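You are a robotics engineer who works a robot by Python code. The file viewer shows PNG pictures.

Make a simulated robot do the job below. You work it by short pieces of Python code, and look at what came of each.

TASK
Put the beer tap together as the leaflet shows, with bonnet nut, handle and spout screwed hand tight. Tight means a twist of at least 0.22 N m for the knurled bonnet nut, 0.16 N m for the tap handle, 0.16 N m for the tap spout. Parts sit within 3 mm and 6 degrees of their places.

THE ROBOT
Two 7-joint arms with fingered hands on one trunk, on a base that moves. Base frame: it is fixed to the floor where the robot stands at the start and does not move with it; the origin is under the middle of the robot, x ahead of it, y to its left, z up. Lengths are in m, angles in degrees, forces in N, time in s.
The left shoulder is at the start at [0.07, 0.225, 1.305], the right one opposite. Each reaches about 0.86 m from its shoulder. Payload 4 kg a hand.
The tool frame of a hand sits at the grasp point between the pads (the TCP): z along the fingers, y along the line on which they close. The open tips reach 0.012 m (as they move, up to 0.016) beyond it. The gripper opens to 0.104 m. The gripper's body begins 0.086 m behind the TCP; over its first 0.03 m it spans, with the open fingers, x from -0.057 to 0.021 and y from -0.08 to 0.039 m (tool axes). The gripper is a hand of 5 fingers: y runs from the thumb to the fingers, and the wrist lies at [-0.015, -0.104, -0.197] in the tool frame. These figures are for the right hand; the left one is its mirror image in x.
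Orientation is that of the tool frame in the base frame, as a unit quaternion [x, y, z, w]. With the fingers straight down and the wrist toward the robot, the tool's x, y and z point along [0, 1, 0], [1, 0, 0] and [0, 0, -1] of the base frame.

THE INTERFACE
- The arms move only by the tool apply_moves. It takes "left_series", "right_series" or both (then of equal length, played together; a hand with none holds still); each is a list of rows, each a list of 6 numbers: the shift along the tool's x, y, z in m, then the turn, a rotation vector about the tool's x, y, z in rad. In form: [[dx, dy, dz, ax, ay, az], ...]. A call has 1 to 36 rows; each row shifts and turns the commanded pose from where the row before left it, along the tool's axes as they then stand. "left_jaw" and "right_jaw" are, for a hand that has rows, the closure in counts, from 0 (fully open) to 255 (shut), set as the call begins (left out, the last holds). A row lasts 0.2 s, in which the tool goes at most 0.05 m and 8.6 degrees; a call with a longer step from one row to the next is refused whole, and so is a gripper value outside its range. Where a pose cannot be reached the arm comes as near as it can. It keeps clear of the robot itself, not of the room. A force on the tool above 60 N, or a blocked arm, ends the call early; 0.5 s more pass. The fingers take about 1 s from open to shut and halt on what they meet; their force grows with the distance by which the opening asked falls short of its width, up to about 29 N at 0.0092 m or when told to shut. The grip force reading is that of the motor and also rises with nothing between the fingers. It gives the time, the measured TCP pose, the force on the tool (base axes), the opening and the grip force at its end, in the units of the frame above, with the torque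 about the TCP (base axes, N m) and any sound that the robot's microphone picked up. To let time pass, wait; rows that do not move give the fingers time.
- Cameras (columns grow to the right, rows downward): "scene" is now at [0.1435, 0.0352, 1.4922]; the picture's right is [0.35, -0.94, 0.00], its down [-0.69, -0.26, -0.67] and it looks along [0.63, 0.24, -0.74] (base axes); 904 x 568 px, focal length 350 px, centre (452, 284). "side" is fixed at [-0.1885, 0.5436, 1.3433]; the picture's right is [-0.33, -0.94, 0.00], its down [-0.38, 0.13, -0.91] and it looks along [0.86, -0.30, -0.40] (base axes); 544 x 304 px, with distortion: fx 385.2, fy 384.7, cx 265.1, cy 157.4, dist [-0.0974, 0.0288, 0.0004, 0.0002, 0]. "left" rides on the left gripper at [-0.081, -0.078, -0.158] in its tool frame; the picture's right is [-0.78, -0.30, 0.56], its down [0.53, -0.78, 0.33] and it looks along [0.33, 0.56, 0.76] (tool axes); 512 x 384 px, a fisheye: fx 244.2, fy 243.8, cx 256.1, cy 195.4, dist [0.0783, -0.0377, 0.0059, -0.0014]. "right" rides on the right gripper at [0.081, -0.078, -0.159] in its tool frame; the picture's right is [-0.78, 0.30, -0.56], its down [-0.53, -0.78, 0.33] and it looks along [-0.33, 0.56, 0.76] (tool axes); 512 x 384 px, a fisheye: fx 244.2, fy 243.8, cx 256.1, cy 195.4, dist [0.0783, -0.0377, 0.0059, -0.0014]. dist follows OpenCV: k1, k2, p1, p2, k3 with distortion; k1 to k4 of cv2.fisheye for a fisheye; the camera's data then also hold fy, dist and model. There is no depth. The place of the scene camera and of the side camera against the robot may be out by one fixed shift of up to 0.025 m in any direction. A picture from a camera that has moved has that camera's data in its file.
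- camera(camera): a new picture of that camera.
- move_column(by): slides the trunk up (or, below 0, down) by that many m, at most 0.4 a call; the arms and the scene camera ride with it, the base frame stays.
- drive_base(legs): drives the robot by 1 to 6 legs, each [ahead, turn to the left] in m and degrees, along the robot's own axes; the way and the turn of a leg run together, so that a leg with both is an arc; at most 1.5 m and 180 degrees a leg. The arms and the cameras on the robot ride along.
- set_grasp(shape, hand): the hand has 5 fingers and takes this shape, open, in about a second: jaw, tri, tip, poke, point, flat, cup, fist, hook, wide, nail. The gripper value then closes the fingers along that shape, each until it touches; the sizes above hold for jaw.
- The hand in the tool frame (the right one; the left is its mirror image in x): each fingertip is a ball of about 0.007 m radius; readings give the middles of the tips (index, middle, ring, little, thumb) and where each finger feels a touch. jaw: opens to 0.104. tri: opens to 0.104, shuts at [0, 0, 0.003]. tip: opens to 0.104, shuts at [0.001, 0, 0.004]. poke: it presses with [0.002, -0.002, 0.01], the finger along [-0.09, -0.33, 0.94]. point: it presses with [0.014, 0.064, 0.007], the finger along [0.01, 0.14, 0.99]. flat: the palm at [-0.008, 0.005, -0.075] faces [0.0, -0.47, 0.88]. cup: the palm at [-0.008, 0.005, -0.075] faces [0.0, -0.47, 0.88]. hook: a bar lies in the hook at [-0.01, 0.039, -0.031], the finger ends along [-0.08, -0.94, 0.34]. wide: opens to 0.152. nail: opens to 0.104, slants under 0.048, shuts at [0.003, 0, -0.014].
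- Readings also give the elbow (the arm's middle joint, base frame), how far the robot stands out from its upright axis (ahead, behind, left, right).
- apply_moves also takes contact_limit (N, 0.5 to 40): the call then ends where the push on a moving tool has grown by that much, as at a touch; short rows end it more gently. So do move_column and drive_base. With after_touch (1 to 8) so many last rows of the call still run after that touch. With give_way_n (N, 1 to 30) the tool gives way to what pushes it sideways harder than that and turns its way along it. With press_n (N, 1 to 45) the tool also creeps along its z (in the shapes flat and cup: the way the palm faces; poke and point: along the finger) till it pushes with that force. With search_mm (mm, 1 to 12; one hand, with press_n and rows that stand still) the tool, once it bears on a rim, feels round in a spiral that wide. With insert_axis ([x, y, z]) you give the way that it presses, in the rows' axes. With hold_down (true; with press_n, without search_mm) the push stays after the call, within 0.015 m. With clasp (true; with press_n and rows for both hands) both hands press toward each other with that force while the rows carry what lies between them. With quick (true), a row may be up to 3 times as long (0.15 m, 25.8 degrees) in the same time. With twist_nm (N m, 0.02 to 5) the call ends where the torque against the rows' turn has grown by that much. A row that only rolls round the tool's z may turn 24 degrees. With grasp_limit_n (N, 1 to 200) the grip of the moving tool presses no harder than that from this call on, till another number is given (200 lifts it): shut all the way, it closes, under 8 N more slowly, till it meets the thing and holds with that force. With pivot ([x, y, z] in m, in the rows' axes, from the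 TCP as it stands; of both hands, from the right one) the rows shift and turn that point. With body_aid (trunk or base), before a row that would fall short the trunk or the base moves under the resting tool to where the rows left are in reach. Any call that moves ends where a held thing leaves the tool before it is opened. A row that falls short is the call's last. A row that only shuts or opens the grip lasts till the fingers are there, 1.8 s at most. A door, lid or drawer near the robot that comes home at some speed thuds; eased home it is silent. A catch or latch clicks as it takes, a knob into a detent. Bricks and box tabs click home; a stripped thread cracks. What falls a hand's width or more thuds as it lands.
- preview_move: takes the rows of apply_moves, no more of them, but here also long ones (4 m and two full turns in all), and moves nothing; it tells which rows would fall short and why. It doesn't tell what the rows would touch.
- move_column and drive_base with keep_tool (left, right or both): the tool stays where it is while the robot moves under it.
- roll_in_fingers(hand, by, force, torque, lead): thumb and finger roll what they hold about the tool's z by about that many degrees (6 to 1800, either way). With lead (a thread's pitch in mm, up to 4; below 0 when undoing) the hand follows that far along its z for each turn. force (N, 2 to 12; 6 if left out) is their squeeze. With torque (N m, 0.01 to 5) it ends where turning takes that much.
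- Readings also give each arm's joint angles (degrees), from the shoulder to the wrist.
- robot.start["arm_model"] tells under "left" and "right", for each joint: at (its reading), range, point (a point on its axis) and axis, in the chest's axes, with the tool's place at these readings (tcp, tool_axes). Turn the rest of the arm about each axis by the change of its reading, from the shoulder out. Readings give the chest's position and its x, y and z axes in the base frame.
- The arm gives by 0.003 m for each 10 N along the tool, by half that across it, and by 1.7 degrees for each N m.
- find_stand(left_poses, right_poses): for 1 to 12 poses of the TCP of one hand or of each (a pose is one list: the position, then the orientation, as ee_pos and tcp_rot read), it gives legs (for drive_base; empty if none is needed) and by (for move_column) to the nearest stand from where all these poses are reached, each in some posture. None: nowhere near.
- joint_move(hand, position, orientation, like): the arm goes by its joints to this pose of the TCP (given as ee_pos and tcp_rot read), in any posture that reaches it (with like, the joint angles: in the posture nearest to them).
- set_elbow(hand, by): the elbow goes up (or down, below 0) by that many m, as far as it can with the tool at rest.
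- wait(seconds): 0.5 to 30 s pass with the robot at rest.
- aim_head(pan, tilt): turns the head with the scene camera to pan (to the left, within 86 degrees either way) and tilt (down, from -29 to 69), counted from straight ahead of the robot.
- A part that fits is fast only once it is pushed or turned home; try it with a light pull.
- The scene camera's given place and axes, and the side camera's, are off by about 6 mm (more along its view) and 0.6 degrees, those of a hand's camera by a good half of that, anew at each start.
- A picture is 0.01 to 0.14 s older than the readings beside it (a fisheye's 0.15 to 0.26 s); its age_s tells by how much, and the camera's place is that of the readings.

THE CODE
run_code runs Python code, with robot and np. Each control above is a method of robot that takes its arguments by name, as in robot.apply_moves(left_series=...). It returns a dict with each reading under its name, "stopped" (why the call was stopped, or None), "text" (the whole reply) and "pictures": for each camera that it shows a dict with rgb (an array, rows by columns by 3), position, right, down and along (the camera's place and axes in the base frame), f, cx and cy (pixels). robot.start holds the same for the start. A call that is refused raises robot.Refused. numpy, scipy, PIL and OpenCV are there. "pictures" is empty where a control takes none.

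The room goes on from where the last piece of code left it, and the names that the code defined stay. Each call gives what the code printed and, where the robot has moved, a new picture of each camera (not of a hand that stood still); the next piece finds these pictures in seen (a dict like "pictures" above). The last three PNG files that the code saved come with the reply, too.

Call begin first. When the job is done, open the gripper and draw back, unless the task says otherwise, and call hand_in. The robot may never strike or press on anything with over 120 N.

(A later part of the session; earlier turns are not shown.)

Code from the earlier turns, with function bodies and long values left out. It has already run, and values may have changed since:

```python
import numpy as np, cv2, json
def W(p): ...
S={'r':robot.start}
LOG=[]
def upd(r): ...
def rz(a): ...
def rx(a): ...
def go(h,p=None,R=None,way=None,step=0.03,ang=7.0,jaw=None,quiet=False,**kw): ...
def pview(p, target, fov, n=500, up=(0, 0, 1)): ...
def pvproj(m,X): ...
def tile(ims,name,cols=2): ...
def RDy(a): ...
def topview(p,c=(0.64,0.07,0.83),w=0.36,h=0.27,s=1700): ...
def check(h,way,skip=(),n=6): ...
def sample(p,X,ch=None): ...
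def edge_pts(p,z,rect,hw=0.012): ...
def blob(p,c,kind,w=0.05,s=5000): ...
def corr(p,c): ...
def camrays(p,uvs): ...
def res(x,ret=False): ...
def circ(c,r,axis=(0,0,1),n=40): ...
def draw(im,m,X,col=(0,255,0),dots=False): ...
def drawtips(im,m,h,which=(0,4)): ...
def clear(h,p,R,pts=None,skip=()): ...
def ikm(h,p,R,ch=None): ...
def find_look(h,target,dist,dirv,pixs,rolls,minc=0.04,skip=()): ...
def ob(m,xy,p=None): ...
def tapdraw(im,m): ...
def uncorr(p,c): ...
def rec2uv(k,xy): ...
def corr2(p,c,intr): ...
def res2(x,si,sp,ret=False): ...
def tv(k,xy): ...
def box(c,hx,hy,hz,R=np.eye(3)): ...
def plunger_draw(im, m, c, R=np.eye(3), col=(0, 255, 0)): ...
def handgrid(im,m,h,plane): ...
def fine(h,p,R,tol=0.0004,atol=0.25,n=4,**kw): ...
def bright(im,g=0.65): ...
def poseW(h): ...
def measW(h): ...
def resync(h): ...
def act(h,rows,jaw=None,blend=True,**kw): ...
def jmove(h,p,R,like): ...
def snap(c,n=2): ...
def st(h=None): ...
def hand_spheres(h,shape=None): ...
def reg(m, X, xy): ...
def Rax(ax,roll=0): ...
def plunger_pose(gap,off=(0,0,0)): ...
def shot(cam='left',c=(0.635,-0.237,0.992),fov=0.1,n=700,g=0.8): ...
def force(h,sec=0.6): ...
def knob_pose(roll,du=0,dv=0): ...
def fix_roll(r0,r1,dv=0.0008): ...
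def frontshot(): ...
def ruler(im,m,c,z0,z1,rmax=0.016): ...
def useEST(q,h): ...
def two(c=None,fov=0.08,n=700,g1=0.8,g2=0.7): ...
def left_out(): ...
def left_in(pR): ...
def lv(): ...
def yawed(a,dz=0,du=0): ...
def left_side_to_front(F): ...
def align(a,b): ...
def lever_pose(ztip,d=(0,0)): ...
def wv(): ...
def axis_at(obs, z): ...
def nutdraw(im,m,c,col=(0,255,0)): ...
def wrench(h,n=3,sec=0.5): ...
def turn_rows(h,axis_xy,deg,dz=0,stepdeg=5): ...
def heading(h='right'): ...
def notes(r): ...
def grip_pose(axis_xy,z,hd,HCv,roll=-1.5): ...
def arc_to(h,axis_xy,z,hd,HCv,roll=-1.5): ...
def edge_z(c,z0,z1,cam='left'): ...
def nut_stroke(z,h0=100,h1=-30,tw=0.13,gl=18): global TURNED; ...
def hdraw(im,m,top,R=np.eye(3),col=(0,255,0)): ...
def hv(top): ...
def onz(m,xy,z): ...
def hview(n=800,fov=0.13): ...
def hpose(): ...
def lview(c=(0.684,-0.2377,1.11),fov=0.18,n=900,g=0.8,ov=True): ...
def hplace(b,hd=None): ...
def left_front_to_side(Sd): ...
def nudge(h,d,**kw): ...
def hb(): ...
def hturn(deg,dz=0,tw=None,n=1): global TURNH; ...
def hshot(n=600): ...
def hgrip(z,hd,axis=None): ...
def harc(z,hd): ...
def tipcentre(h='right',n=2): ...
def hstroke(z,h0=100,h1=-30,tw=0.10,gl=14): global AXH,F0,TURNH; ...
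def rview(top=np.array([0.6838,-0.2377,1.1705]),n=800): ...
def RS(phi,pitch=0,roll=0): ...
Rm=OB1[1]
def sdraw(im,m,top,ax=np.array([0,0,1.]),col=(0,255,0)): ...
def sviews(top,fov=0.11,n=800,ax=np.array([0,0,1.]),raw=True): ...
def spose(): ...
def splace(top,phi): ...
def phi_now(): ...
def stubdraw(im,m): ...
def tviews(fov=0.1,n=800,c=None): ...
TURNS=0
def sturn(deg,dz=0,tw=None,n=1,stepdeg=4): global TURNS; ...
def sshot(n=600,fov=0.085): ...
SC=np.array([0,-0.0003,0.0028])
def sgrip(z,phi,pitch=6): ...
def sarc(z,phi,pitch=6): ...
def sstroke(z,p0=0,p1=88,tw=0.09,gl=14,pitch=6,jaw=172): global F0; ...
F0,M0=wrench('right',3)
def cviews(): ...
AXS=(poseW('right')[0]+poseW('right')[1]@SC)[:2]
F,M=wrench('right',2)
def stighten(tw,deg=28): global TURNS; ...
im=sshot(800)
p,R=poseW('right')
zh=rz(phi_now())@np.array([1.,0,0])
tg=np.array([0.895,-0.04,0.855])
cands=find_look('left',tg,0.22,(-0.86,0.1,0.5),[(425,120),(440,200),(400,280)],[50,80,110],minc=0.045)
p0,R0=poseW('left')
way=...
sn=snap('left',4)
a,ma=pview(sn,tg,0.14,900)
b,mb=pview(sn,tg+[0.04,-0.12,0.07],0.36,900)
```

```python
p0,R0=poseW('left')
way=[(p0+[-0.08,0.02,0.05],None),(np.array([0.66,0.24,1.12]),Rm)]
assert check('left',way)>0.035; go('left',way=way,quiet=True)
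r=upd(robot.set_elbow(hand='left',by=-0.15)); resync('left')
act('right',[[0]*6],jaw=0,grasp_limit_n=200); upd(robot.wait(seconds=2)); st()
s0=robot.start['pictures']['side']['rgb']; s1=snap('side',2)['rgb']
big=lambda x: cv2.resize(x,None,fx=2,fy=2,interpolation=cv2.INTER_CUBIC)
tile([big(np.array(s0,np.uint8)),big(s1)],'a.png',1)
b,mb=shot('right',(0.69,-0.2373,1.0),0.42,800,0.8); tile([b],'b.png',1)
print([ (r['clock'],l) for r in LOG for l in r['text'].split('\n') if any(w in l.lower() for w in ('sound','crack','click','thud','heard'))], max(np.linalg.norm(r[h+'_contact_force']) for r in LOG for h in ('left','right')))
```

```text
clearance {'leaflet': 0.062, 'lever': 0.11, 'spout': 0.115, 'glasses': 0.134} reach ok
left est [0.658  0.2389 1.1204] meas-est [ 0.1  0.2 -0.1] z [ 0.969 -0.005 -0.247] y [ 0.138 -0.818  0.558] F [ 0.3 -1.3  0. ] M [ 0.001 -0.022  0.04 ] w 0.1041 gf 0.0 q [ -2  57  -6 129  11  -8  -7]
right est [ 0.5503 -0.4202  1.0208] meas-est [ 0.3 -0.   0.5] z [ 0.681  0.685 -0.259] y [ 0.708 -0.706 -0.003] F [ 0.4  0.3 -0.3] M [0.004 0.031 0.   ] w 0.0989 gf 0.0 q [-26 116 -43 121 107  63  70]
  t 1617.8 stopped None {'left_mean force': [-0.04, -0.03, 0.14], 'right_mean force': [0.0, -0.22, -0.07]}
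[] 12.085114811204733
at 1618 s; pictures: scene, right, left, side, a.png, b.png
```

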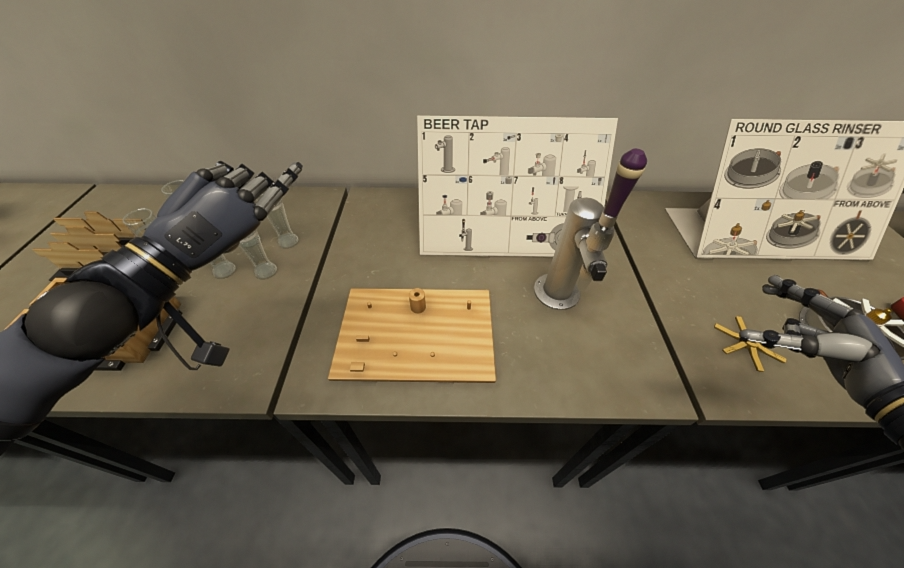

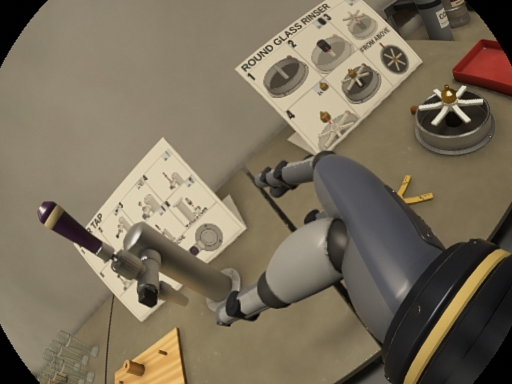

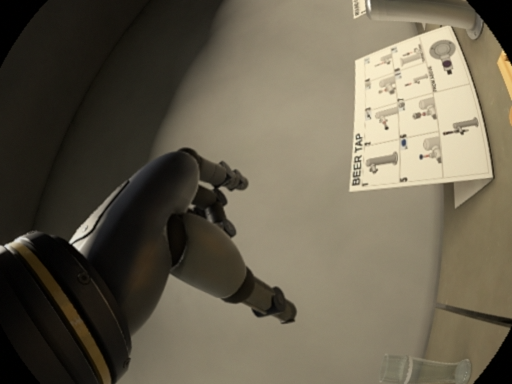

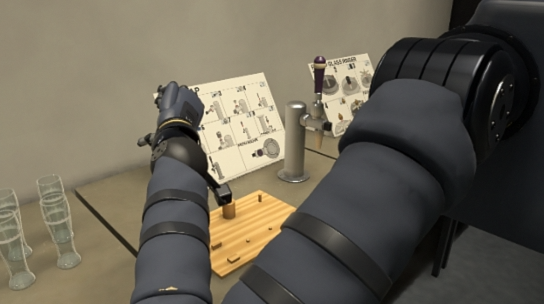

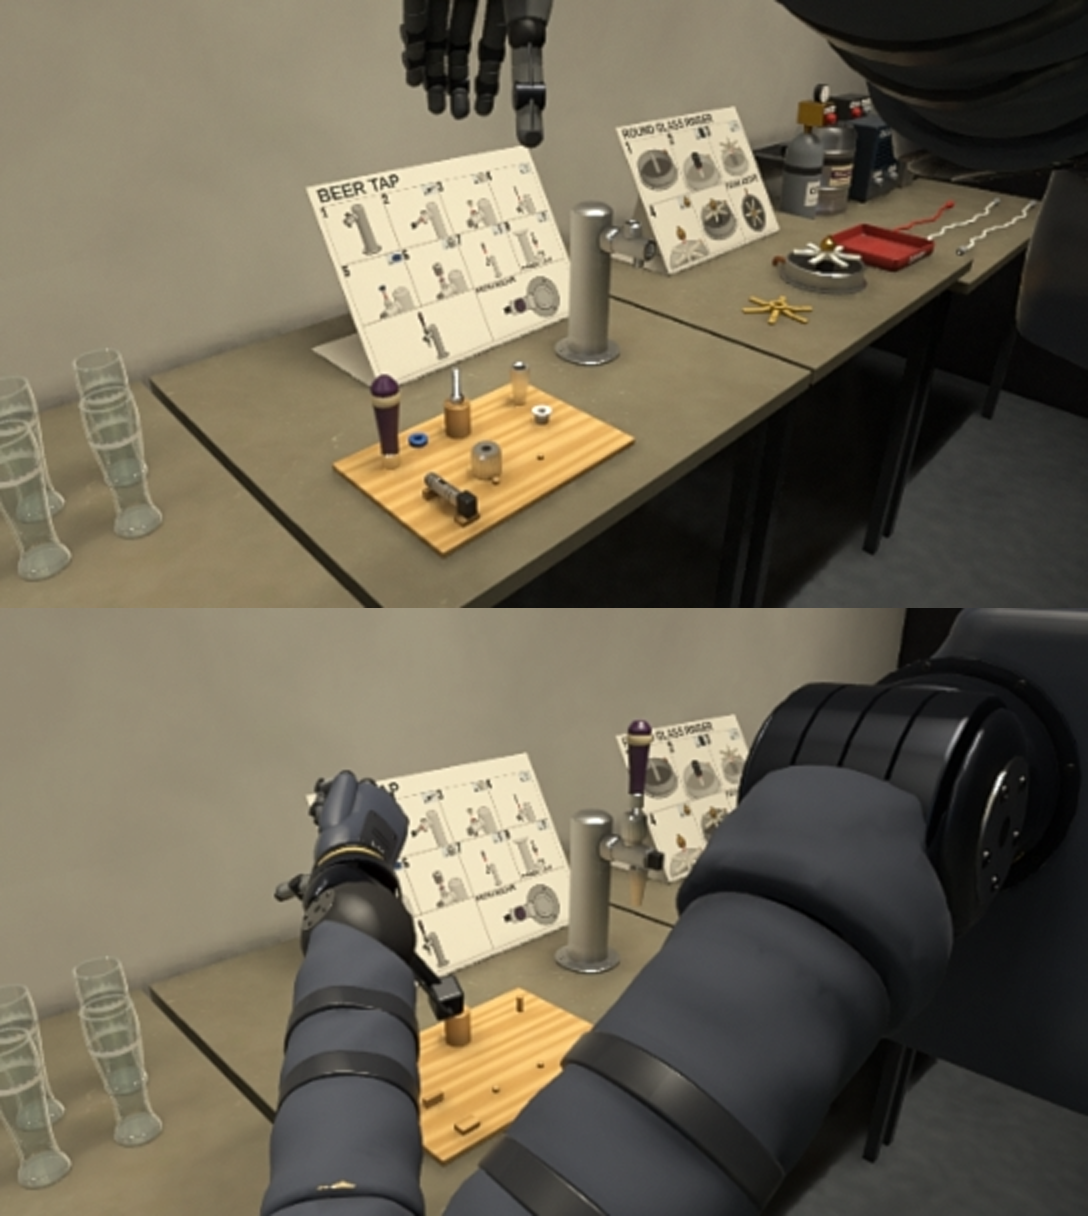

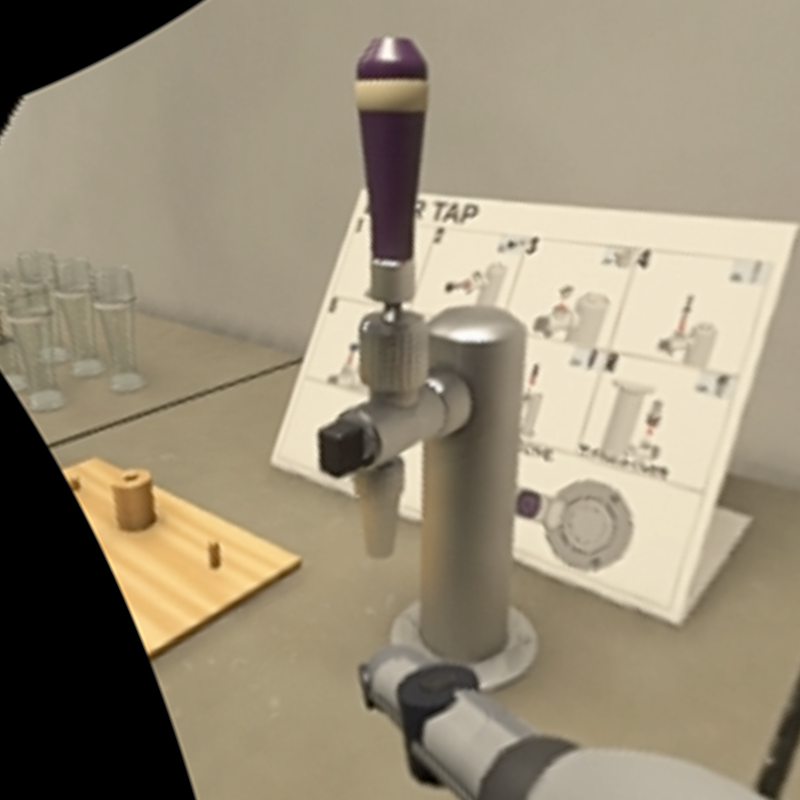

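Request:
hand_in()

```text
Handed in.
```

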